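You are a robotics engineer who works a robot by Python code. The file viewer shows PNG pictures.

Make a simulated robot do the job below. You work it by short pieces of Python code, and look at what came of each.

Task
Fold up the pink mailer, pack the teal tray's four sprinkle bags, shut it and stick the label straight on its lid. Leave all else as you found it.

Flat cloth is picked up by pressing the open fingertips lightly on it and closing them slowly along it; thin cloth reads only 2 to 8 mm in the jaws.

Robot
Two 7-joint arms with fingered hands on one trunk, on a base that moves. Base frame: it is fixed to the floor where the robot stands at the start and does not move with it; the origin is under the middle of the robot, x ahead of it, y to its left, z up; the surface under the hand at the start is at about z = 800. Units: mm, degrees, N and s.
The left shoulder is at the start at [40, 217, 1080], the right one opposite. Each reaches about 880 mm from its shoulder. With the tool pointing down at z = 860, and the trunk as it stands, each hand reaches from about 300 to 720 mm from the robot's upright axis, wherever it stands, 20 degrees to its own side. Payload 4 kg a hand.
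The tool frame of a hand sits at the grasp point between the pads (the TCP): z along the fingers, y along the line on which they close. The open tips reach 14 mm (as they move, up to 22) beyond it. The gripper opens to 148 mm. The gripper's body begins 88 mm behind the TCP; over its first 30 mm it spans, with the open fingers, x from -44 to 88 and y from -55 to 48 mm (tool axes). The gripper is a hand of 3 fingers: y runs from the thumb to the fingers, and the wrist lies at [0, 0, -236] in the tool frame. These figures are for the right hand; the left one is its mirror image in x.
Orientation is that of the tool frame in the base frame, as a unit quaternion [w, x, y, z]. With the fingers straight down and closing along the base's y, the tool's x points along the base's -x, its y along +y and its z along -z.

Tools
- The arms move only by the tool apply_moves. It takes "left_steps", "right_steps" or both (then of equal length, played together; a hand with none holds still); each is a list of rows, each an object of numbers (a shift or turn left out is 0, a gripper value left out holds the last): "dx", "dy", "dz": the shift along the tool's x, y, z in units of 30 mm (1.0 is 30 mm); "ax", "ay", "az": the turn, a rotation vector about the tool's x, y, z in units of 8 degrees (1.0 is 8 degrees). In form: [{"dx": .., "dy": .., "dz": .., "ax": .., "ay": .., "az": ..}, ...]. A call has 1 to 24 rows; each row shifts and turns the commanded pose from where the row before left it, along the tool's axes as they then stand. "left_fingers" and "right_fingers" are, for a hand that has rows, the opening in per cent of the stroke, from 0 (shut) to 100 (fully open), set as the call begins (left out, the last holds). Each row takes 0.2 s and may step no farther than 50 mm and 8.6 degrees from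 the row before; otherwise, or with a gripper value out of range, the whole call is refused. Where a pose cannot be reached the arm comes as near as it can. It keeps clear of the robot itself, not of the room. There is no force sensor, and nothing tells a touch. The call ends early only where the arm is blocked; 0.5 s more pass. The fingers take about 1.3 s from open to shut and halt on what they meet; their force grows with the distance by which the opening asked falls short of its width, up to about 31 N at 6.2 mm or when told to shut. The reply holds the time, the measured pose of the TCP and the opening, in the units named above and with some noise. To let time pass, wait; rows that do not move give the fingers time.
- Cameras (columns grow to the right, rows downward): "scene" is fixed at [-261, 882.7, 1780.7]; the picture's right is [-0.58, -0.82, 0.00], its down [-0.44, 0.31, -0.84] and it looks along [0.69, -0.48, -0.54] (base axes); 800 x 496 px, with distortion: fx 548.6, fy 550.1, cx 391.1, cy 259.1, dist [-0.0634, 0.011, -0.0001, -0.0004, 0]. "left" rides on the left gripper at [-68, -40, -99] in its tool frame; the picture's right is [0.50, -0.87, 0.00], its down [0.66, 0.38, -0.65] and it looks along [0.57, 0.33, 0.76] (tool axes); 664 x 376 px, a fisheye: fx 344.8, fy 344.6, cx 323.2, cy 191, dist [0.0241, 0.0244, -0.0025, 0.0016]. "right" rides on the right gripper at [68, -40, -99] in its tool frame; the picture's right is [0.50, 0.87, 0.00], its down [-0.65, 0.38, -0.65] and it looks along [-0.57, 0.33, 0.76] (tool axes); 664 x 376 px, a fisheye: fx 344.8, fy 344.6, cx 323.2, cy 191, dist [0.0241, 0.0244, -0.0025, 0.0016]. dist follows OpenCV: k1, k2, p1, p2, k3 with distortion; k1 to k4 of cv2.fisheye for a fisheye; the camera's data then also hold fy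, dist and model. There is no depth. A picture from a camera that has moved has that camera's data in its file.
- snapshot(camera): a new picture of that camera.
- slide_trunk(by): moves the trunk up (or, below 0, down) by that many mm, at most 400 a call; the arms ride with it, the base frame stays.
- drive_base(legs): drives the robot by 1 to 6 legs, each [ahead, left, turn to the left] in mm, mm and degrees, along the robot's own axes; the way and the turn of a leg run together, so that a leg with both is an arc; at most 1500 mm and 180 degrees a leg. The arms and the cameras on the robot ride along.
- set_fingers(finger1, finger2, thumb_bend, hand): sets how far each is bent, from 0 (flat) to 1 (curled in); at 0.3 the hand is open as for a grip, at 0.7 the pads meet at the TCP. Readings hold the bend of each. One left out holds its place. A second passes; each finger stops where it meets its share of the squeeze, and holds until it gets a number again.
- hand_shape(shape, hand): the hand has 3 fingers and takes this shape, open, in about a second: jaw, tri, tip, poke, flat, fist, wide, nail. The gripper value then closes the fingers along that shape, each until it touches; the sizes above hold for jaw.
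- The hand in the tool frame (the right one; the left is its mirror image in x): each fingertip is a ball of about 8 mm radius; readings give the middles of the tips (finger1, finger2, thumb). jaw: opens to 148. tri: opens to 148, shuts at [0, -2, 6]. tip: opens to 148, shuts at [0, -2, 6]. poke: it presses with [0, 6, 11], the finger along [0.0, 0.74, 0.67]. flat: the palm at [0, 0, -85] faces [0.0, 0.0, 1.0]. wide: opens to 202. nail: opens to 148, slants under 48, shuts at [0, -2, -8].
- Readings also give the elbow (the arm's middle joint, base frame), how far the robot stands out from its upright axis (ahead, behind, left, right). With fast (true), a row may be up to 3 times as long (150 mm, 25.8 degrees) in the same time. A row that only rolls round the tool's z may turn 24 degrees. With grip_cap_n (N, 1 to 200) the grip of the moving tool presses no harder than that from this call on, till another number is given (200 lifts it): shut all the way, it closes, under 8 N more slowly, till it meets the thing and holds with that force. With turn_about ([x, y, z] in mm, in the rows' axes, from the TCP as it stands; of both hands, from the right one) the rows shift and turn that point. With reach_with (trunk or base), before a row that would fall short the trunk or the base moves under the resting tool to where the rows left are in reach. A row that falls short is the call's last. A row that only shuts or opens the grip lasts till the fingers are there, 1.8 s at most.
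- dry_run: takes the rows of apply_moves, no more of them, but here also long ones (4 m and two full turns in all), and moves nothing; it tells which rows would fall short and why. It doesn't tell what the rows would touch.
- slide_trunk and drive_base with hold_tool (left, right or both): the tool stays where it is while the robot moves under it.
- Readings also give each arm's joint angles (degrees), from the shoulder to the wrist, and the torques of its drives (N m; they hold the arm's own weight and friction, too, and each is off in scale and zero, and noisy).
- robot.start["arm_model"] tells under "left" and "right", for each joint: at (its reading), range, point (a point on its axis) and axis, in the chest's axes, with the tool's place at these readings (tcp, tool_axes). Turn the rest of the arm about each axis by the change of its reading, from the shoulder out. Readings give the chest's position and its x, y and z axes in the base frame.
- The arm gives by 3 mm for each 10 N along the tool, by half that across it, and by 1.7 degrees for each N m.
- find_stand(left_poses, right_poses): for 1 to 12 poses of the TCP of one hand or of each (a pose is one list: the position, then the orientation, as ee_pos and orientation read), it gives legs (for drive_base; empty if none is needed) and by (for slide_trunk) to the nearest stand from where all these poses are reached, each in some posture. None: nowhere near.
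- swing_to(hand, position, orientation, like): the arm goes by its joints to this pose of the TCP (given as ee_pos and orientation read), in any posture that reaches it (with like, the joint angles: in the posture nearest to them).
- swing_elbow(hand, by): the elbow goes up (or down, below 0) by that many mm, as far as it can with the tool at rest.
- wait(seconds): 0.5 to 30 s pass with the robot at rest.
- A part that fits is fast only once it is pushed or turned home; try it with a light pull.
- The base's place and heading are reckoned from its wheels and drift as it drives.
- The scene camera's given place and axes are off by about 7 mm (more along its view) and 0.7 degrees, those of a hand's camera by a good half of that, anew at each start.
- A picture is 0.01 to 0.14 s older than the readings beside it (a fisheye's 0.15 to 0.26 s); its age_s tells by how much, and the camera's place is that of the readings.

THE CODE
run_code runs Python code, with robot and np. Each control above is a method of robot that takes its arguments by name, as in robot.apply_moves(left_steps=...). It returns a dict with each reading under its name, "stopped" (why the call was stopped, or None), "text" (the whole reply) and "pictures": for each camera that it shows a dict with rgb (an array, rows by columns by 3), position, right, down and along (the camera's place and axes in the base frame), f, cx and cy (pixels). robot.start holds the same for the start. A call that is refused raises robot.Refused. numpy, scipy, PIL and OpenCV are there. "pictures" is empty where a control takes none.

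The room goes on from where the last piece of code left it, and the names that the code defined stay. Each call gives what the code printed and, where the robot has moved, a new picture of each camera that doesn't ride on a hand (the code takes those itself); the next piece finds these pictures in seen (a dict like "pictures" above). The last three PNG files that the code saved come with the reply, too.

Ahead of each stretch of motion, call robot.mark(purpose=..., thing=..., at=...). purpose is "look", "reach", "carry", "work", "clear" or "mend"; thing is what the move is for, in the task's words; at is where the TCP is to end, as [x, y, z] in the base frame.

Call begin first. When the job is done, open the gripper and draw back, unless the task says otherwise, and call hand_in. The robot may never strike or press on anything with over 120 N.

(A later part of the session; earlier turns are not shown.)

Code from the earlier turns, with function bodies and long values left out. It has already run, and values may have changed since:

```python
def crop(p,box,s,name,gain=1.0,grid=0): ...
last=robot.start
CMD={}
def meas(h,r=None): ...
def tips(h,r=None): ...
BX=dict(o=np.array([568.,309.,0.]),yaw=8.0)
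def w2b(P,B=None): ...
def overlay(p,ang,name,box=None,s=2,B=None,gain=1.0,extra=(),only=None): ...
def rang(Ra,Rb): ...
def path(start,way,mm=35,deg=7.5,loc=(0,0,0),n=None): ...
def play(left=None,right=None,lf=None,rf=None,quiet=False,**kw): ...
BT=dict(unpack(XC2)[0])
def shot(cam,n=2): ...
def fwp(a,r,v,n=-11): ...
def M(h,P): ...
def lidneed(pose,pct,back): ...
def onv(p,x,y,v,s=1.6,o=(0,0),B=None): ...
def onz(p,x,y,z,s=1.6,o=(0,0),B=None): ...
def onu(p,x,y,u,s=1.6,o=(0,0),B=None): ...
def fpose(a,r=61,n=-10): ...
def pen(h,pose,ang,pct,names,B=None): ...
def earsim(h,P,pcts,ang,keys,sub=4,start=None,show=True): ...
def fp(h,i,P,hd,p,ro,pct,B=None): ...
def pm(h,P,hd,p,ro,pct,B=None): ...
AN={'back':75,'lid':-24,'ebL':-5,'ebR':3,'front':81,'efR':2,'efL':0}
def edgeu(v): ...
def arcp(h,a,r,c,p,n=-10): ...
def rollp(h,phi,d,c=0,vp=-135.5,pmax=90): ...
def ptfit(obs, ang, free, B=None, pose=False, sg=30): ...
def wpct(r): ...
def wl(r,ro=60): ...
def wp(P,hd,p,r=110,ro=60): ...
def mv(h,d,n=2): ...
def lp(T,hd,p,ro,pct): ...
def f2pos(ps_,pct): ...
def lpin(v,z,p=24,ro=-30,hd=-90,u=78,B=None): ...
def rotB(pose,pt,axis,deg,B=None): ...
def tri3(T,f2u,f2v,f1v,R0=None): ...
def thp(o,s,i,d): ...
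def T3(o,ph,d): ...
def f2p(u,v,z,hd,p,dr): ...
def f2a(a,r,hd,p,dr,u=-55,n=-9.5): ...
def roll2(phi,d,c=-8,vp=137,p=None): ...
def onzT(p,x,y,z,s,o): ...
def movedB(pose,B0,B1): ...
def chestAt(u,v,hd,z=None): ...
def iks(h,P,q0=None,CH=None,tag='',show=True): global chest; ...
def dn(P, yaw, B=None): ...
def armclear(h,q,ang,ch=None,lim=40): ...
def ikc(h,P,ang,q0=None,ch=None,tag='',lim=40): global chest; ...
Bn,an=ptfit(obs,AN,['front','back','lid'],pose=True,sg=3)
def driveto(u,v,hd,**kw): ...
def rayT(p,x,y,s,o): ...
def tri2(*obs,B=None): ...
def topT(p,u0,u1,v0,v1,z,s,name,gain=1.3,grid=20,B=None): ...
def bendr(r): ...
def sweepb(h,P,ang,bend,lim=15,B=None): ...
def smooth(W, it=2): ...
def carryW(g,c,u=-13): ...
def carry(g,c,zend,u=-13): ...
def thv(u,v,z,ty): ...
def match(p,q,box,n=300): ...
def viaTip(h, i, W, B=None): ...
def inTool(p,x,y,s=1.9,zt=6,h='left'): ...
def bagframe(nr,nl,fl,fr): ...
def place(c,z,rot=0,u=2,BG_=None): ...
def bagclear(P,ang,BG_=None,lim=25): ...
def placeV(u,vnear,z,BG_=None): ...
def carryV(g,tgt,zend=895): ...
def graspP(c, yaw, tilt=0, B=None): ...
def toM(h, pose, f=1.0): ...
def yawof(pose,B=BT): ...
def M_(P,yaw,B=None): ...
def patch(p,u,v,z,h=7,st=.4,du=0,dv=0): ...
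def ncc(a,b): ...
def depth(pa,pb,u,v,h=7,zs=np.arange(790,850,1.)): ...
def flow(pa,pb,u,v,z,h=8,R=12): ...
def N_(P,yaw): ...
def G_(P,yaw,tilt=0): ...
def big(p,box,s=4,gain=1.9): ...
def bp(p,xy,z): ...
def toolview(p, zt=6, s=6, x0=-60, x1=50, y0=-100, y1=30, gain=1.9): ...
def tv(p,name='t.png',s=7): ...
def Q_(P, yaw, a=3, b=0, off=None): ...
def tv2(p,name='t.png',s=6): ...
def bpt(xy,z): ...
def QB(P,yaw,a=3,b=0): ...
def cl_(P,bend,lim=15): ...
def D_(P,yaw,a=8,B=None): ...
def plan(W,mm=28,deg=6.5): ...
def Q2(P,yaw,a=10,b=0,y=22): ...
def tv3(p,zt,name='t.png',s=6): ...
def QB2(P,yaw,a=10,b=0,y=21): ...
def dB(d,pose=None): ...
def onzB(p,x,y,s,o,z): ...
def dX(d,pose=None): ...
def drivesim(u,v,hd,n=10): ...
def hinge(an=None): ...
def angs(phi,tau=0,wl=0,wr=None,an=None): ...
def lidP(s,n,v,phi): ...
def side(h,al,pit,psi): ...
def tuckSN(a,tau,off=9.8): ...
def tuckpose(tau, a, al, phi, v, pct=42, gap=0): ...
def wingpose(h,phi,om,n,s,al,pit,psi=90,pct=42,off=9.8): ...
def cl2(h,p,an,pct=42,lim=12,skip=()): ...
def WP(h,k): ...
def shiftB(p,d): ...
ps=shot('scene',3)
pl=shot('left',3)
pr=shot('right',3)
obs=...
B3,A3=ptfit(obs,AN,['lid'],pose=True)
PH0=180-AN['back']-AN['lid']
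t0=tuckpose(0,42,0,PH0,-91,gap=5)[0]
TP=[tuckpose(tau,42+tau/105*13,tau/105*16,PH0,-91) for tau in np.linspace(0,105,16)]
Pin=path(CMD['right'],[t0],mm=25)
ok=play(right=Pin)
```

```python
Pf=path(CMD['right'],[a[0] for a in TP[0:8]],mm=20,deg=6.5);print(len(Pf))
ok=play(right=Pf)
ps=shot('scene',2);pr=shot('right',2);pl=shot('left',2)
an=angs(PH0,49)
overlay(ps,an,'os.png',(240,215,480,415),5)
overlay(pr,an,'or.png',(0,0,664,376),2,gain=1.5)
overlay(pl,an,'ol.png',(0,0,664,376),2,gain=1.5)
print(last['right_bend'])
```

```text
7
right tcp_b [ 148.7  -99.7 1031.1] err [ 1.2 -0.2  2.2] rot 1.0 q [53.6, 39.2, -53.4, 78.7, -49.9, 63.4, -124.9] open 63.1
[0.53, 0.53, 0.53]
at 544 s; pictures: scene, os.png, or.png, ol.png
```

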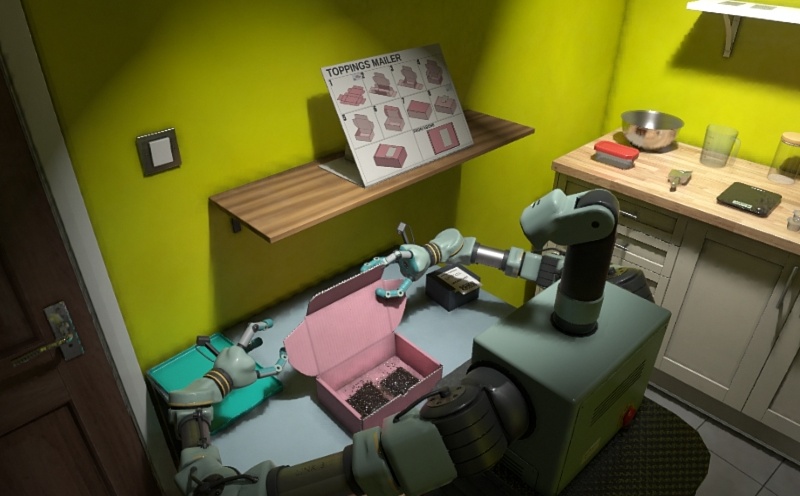

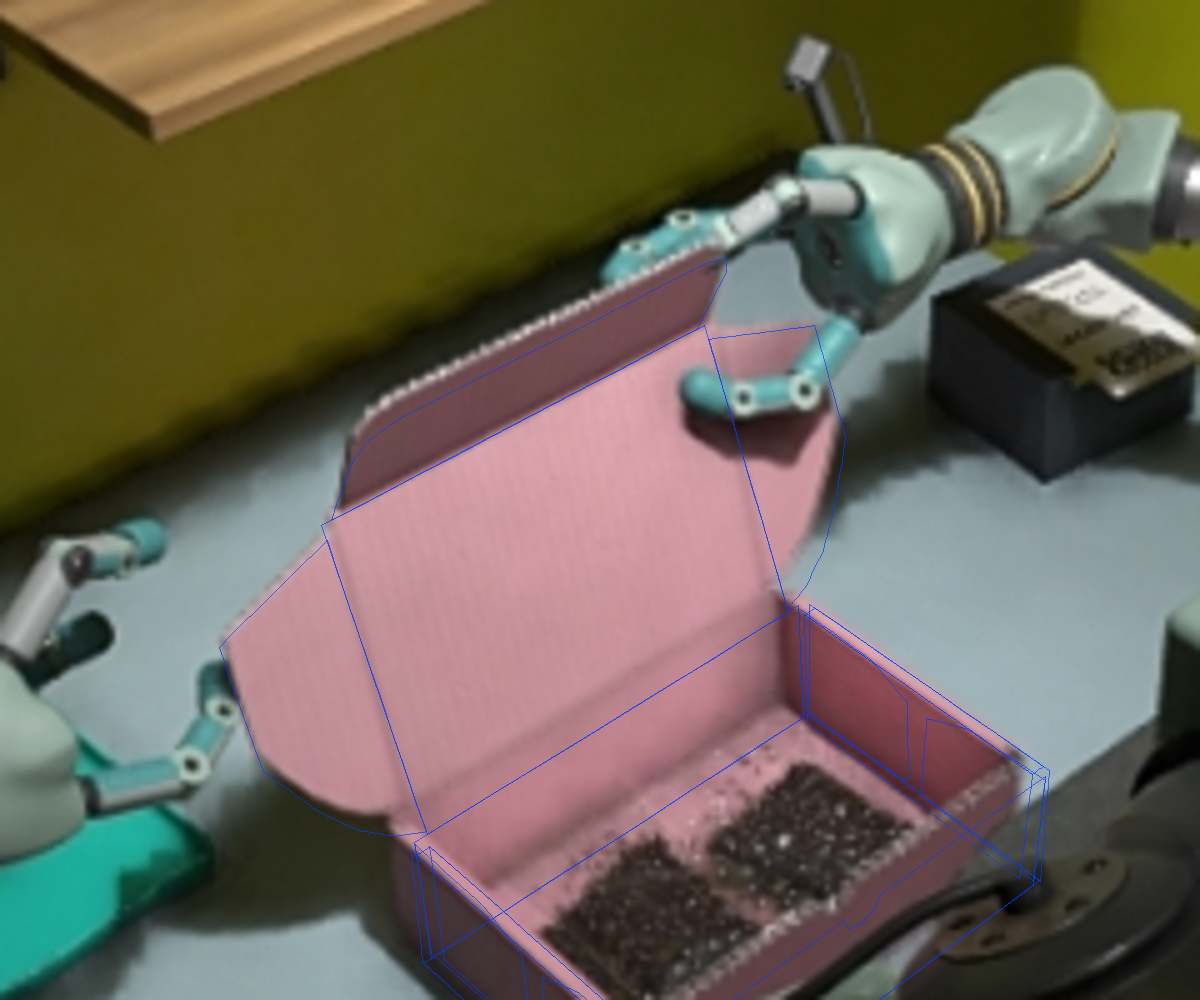

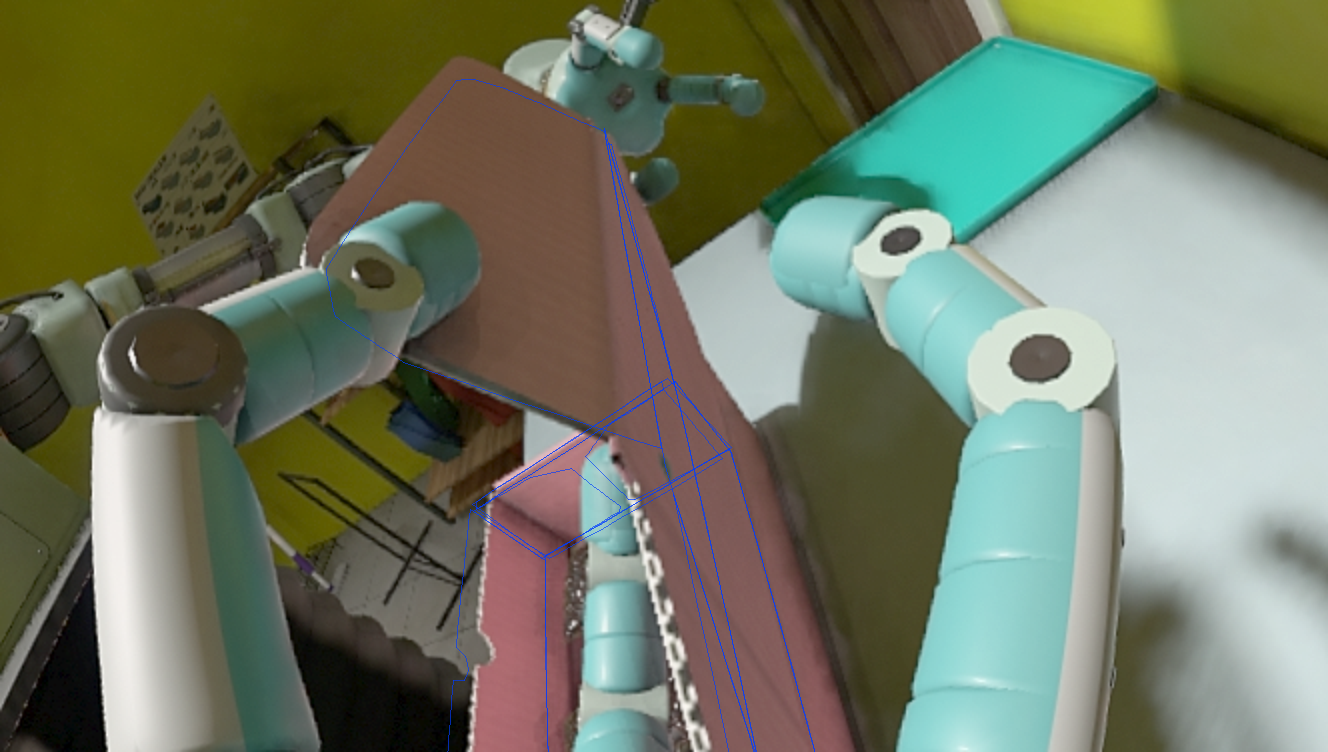

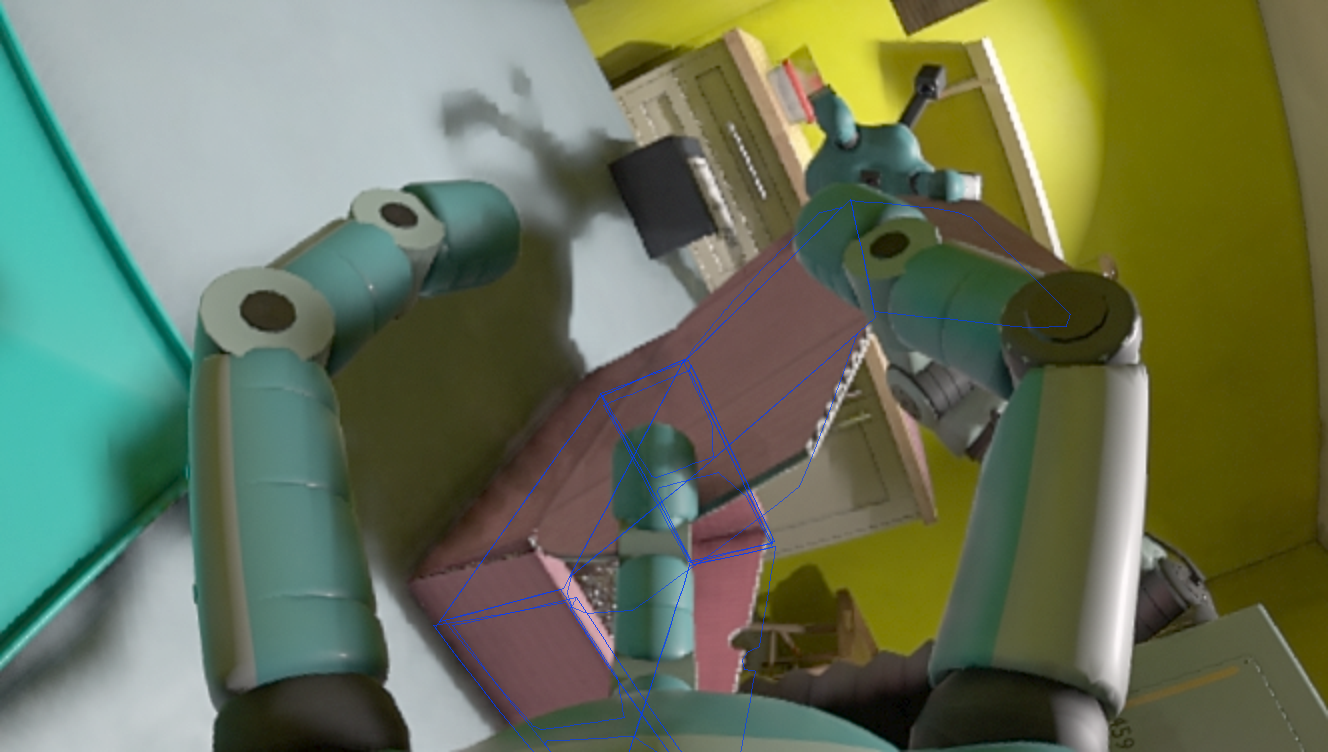

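```python
crop(ps,(260,240,470,440),6,'s.png',grid=10)
crop(pl,(180,120,500,376),4,'l.png',gain=1.5,grid=20)
crop(pr,(130,0,450,376),3,'r.png',gain=1.3,grid=20)
```

```text
at 544 s; pictures: s.png, l.png, r.png
```

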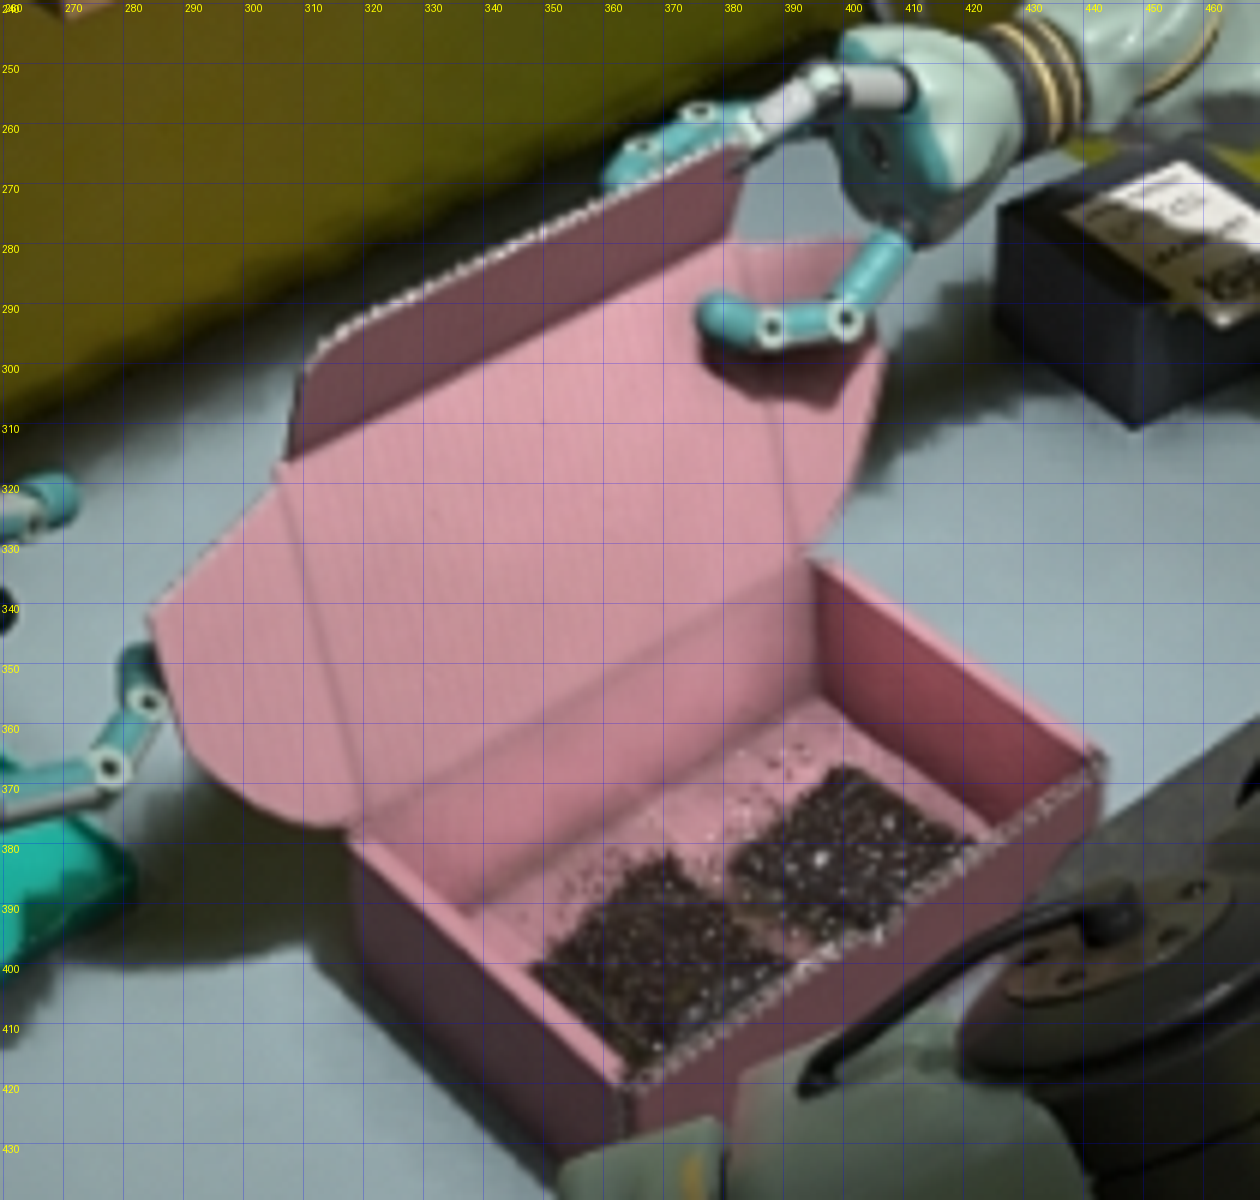

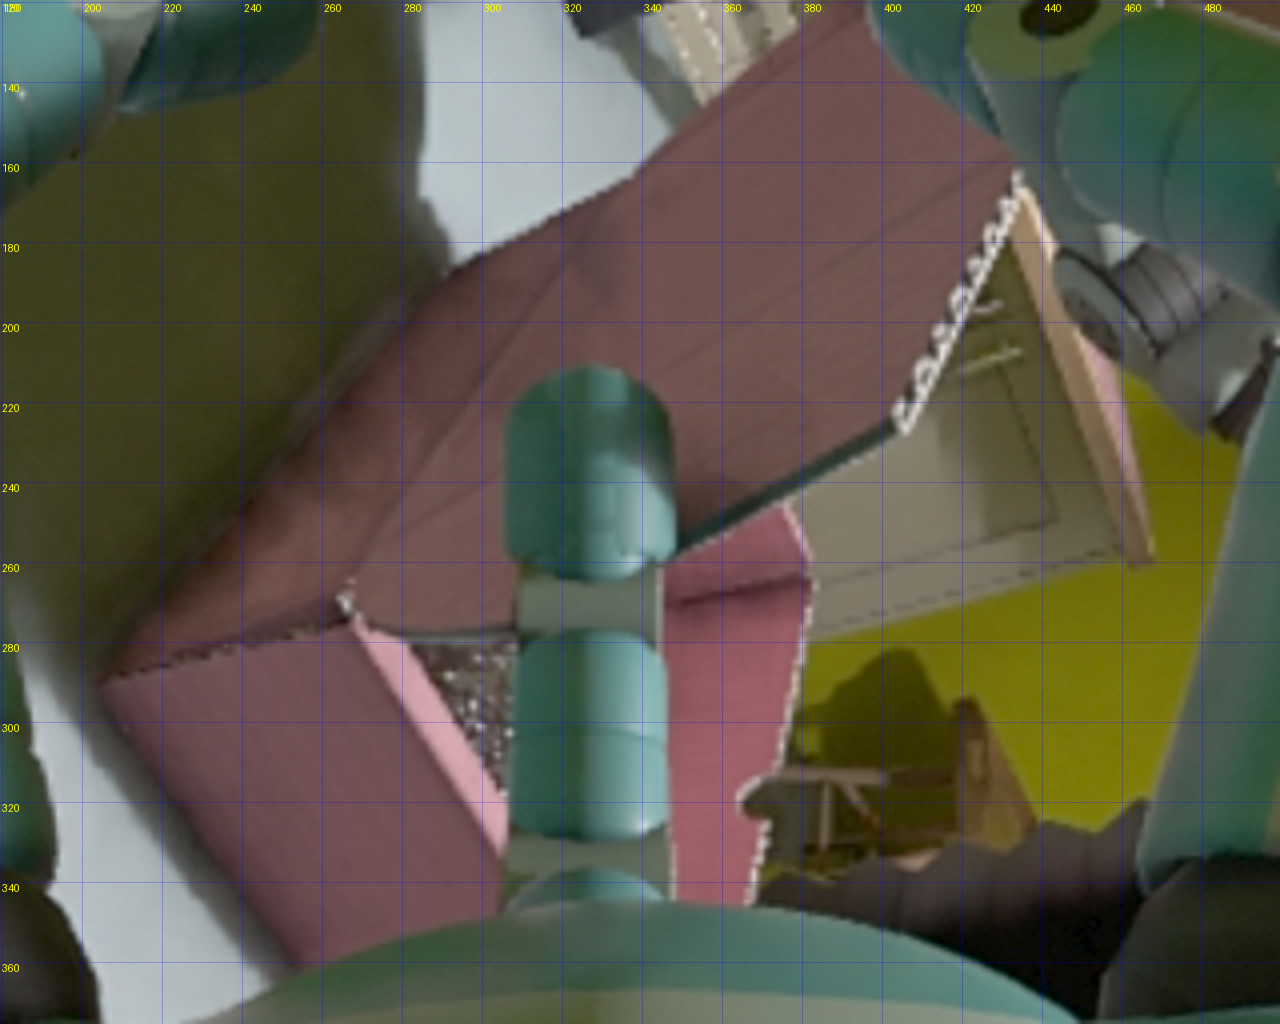

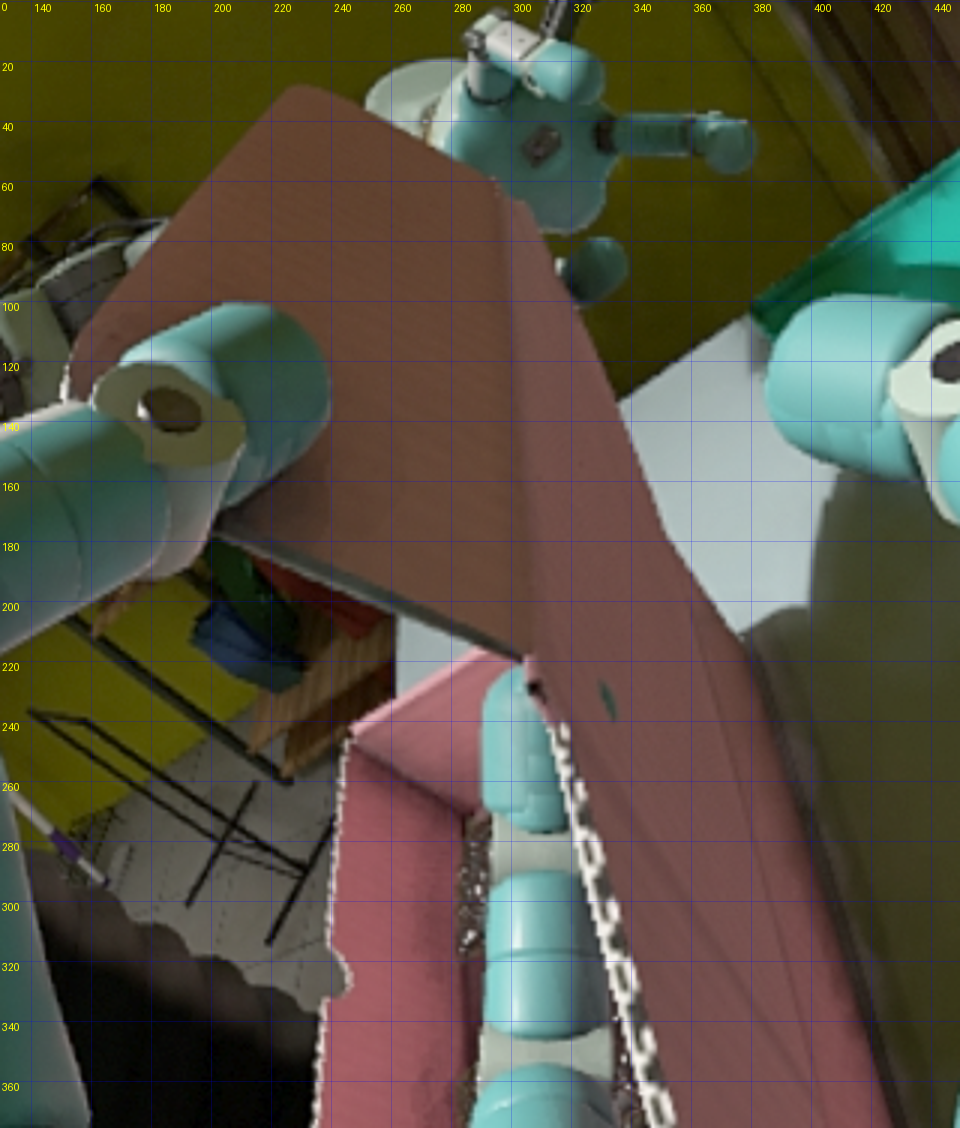

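```python
oL=(180,120);oR=(130,0);oS=(260,240)
obs=[(pl,'wL',(281,177),(900,428),4,oL),(pl,'front',(-153.5,-120),(813,580),4,oL),(pl,'back',(152.5,120),(343,606),4,oL),(pl,'floor',(80,124.5),(97,686),4,oL),(pl,'floor',(80,-124.5),(452,270),4,oL),(pl,'front',(-143,0),(738,800),4,oL),
(pr,'tuck',(378,88),(292,86),3,oR),(pr,'tuck',(308.5,108),(496,180),3,oR),(pr,'tuck',(308.5,-108),(526,660),3,oR),(pr,'front',(-153.5,120),(349,736),3,oR),(pr,'front',(-143,0),(350,975),3,oR),(pr,'tuck',(378,-88),(70,362),3,oR),
(ps,'front',(-153.5,-120),(1102,760),6,oS),(ps,'front',(-153.5,120),(626,1090),6,oS),(ps,'wL',(281,177),(148,618),6,oS),(ps,'lid',(308.5,113),(278,466),6,oS),(ps,'back',(152.5,-120),(812,556),6,oS)]
B2,A2=ptfit(obs,angs(104,40),['lid','tuck'],pose=True)
print(180-A2['back']-A2['lid'],w2b(B2['o'],BT),B2['yaw']-BT['yaw'])
overlay(ps,A2,'os.png',(240,215,480,435),5,B=B2)
overlay(pr,A2,'or.png',(0,0,664,376),2,gain=1.5,B=B2)
overlay(pl,A2,'ol.png',(0,0,664,376),2,gain=1.5,B=B2)
```

```text
[20.1  2.3 -1.4] {'lid': -10.7, 'tuck': 37.0} [[2.4, 0.2], [0.2, 1.5], [1.4, 0.2], [-1.1, 2.9], [2.2, 0.1], [0.2, 2.3], [-2.1, 0.0], [3.0, -0.5], [4.8, 0.3], [1.1, -0.6], [0.3, 1.2], [-7.4, -2.9], [-1.2, 0.7], [-1.7, -1.1], [-2.6, -2.3], [-2.3, -0.6], [-0.3, 0.3]]
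104.28761494150146 [-44.3  52.8   0. ] -2.4621390782685904
at 544 s; pictures: os.png, or.png, ol.png
```

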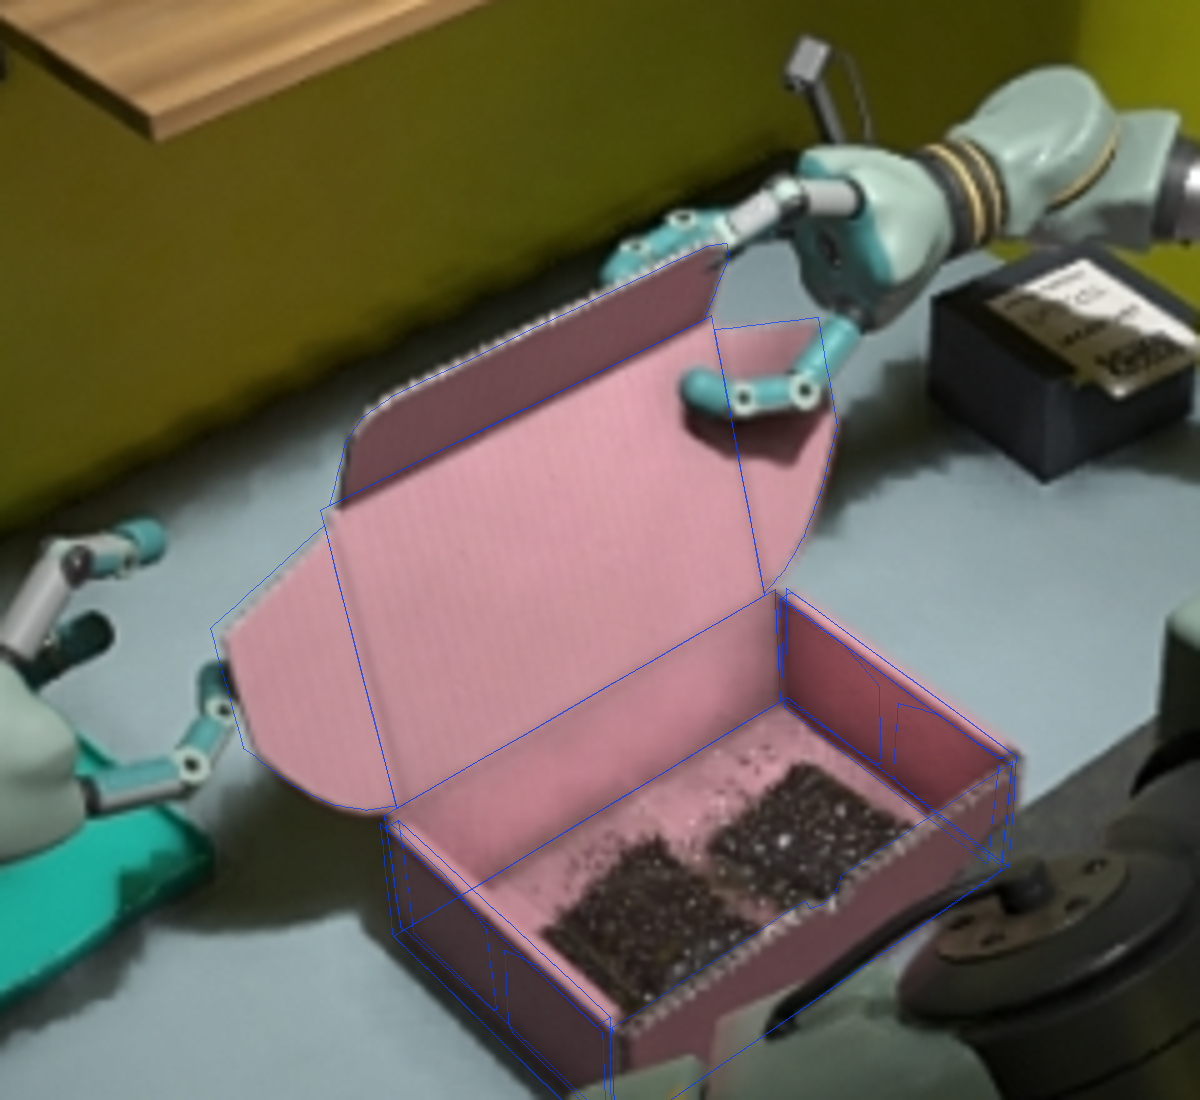

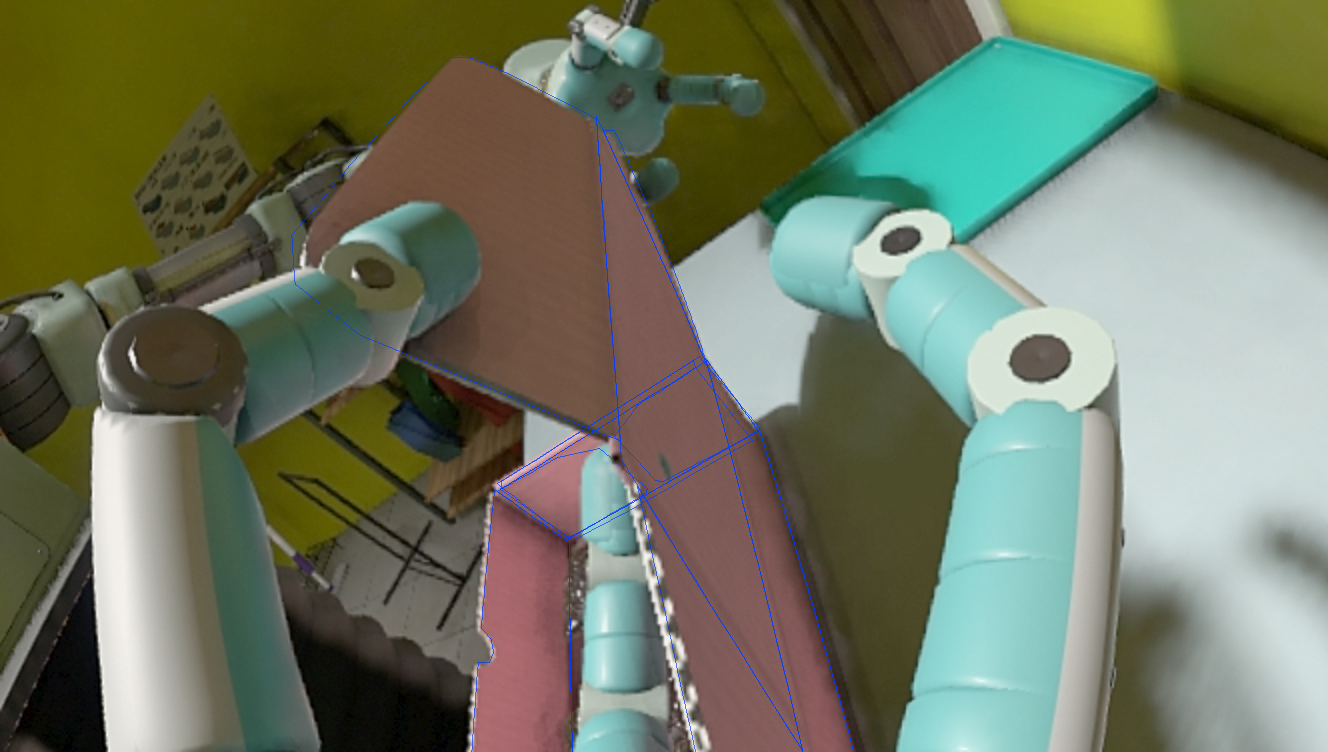

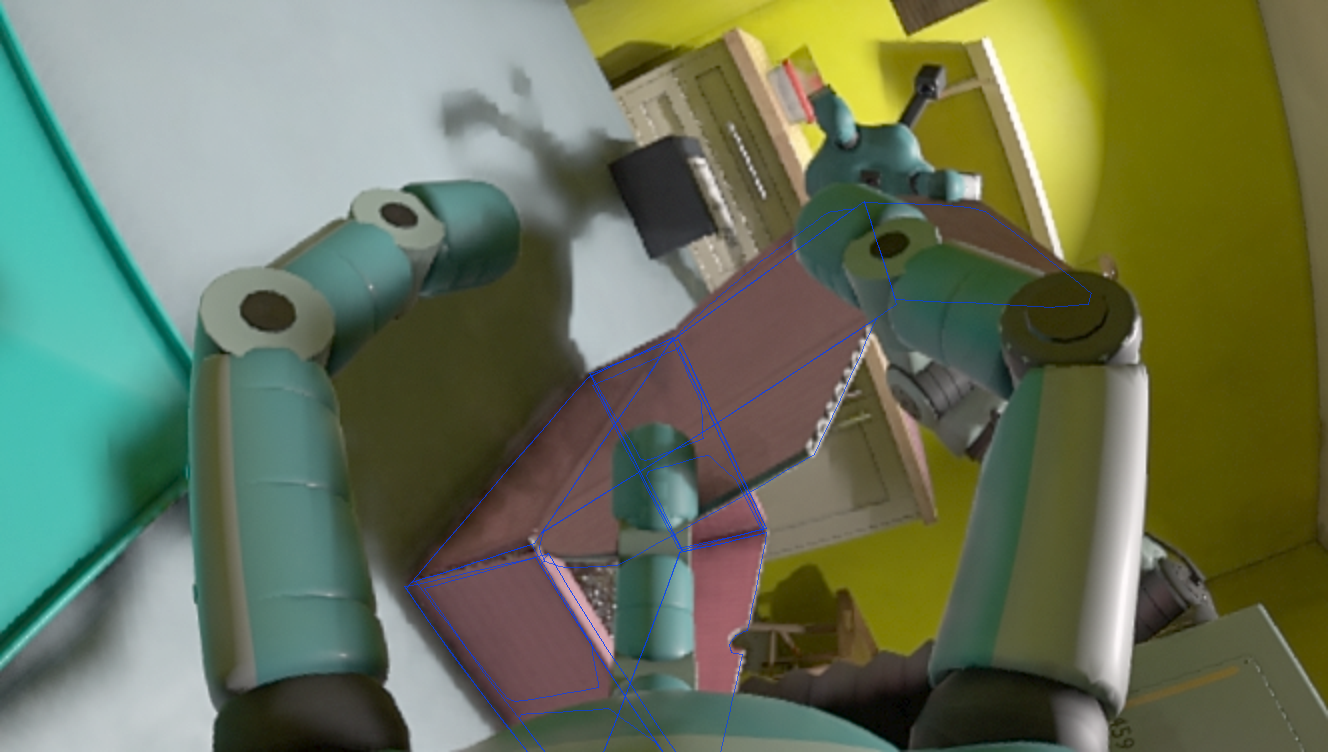

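```python
BX.update(B2);AN['lid']=float(A2['lid']);PH1=104.3
def SN(P,phi):
    H=hinge();f=np.radians(phi);d=P-H;return np.array([d@[-np.cos(f),0,np.sin(f)],d@[-np.sin(f),0,-np.cos(f)],P[1]])
for t in w2b(tips('right')):print(SN(t,PH1))
taus=np.linspace(42,110,11)
TP=[tuckpose(tau,44+(tau-42)/68*11,7.5+(tau-42)/68*9,PH1,-93) for tau in taus]
print(w2b(CMD['right'][0]),rang(CMD['right'][1],TP[0][0][1]))
for tau,(p,psi,s) in zip(taus,TP):
    print(round(tau),w2b(p[0]).round(),round(psi),round(s),cl2('right',p,angs(PH1,tau),lim=5))
Pf=path(CMD['right'],[a[0] for a in TP[1:]],mm=15,deg=6);print(len(Pf))
ikc('right',Pf,AN)
print(cl2('left',meas('left'),AN,lim=20))
```

```text
[170.  -45.3 -97.2]
[130.3  11.6 -90.7]
[196.   17.4 -92.2]
[ 129.9  -98.6 1028.9] 2.2334354228405515
42 [ 128. -101. 1033.] 116 129 {'f22~lid': 1, 'f2T~lid': 1, 'th2~tuck': -3, 'thT~tuck': 1, 'f22~wR': 5}
49 [ 125. -102. 1033.] 121 128 {'f22~lid': 1, 'f2T~lid': 1, 'th2~tuck': -2, 'thT~tuck': 1, 'f22~wR': 4}
56 [ 121. -102. 1034.] 125 126 {'f22~lid': 1, 'f2T~lid': 1, 'th2~tuck': -2, 'thT~tuck': 1, 'f21~wR': 5, 'f22~wR': 4}
62 [ 118. -102. 1033.] 130 125 {'f22~lid': 0, 'f2T~lid': 1, 'th2~tuck': -2, 'thT~tuck': 1, 'f21~wR': 4, 'f22~wR': 3}
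69 [ 115. -103. 1032.] 134 123 {'f22~lid': 0, 'f2T~lid': 1, 'th2~tuck': -1, 'thT~tuck': 1, 'f21~wR': 4, 'f22~wR': 3}
76 [ 111. -103. 1030.] 138 120 {'f22~lid': 0, 'f2T~lid': 1, 'th2~tuck': -1, 'thT~tuck': 1, 'f21~wR': 3, 'f22~wR': 2}
83 [ 108. -103. 1028.] 142 117 {'f22~lid': 0, 'f2T~lid': 1, 'th2~tuck': -1, 'thT~tuck': 1, 'f21~wR': 3, 'f22~wR': 2}
90 [ 105. -103. 1024.] 145 113 {'f22~lid': 0, 'f2T~lid': 1, 'th2~tuck': 0, 'thT~tuck': 1, 'f21~wR': 3, 'f22~wR': 1}
96 [ 102. -103. 1020.] 147 109 {'f22~lid': 0, 'f2T~lid': 1, 'th2~tuck': 0, 'thT~tuck': 1, 'f21~wR': 2, 'f22~wR': 1}
103 [ 100. -103. 1015.] 149 103 {'f22~lid': 0, 'f2T~lid': 1, 'th2~tuck': 0, 'thT~tuck': 1, 'f21~wR': 3, 'f22~wR': 1}
110 [  98. -104. 1009.] 149 97 {'f12~lid': 1, 'f1T~lid': 1, 'f22~lid': 0, 'f2T~lid': 1, 'f12~tuck': 3, 'f1T~tuck': 1, 'th2~tuck': 1, 'thT~tuck': 1, 'f21~wR': 3, 'f22~wR': 1}
7
 right 7 worst 0.0 marg 34 q4 82..96 [  31.   33.  -24.   96.  -82.   60. -138.] elb [-219. -426.  930.] {}
{'f21~wL': 9, 'f22~wL': -3, 'f2T~wL': 6}
at 544 s; pictures: none, as the robot has not moved
```

```python
Pf=path(CMD['right'],[a[0] for a in TP[1:-1]],mm=12,deg=5)
robot.mark(purpose='work',thing='tuck flap of the pink mailer',at=[float(x) for x in Pf[-1][0]])
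ok=play(right=Pf)
ps=shot('scene',2);pr=shot('right',2);pl=shot('left',2)
an=angs(PH1,100)
overlay(ps,an,'os.png',(240,215,480,435),5)
overlay(pr,an,'or.png',(0,0,664,376),2,gain=1.5)
overlay(pl,an,'ol.png',(0,0,664,376),2,gain=1.5)
print(last['right_bend'])
```

```text
right tcp_b [ 101.9 -103.3 1017. ] err [2.1 0.1 2.2] rot 0.7 q [40.5, 43.5, -43.9, 96.0, -56.2, 45.1, -145.3] open 61.6
[0.53, 0.54, 0.53]
at 546 s; pictures: scene, os.png, or.png, ol.png
```

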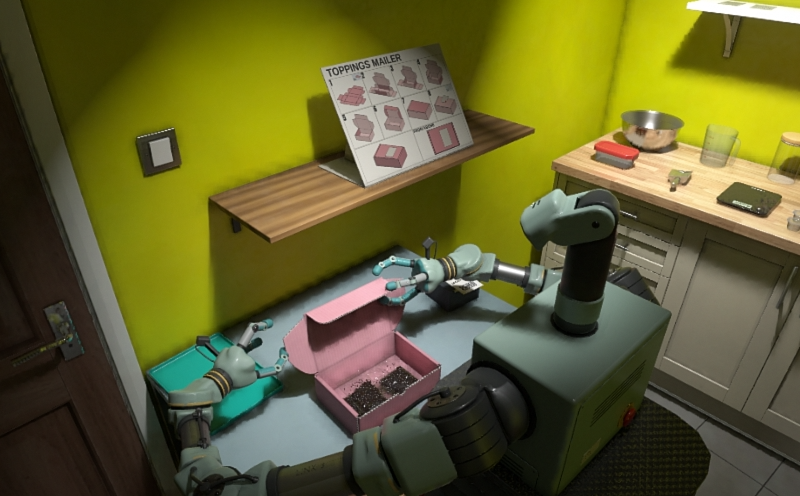

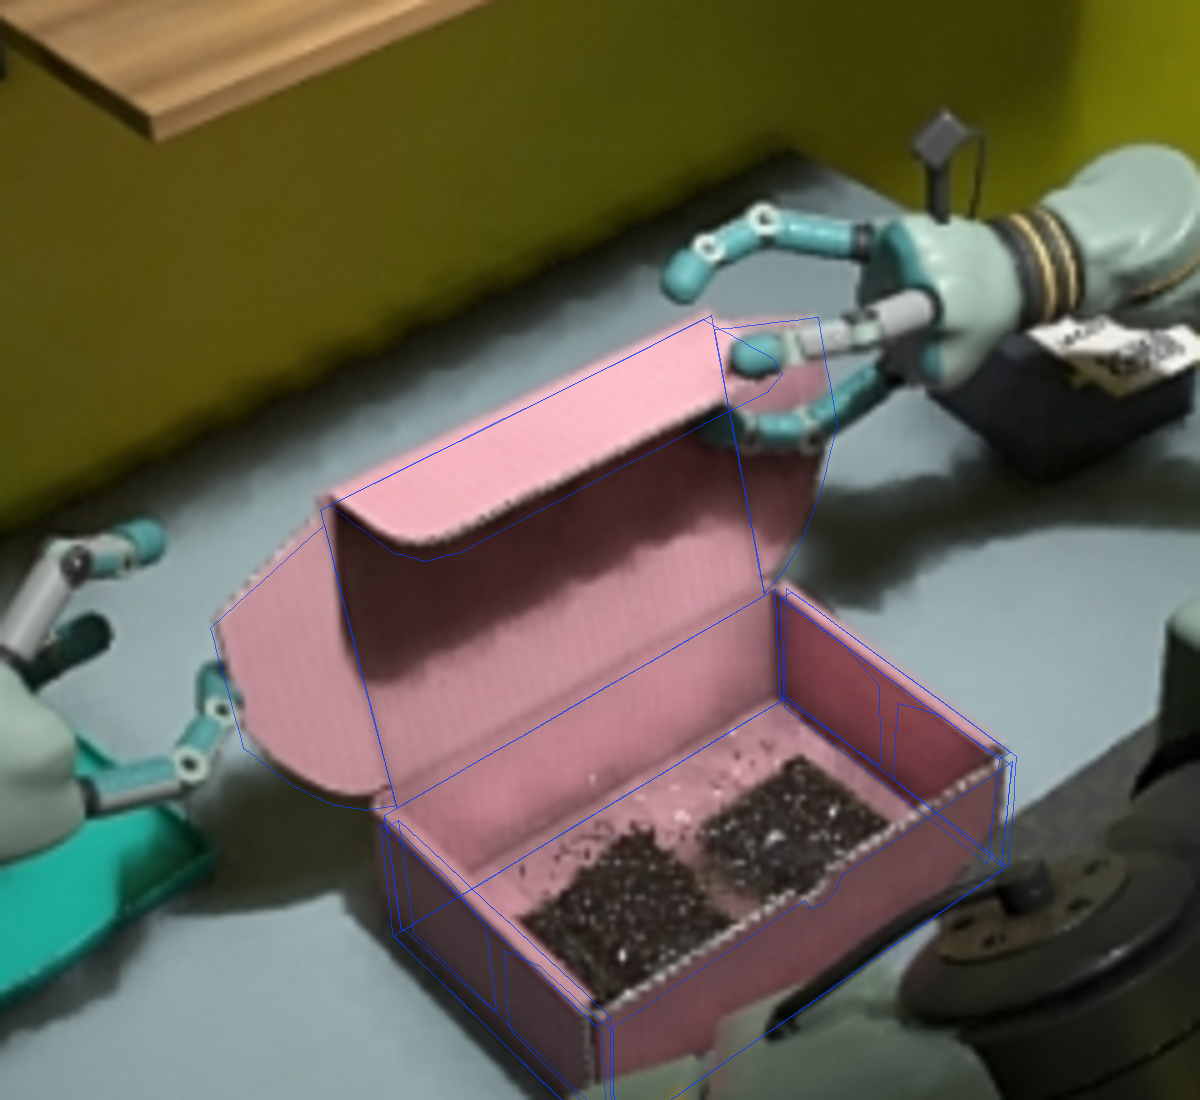

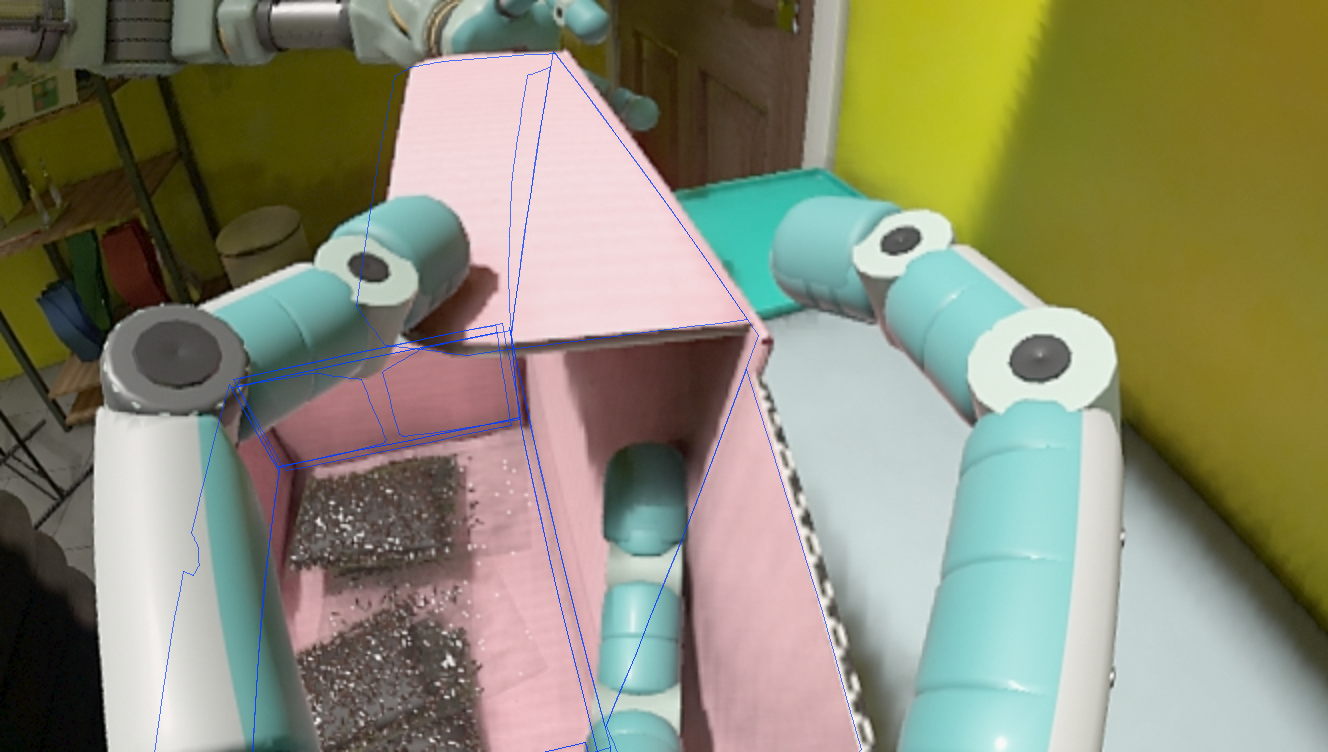

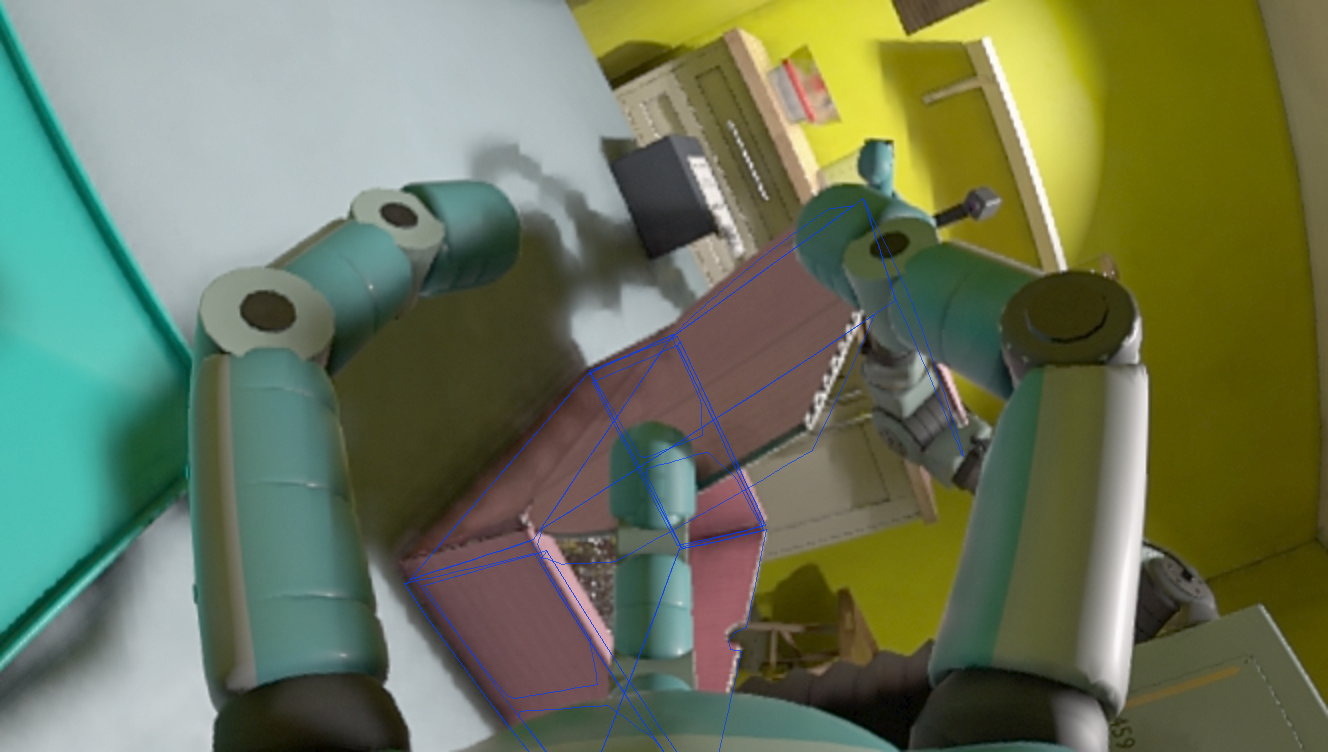

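```python
crop(ps,(260,240,470,440),6,'s.png',grid=10)
crop(pl,(180,120,500,376),4,'l.png',gain=1.5,grid=20)
crop(pr,(130,0,450,376),3,'r.png',gain=1.0,grid=20)
```

```text
at 546 s; pictures: s.png, l.png, r.png
```

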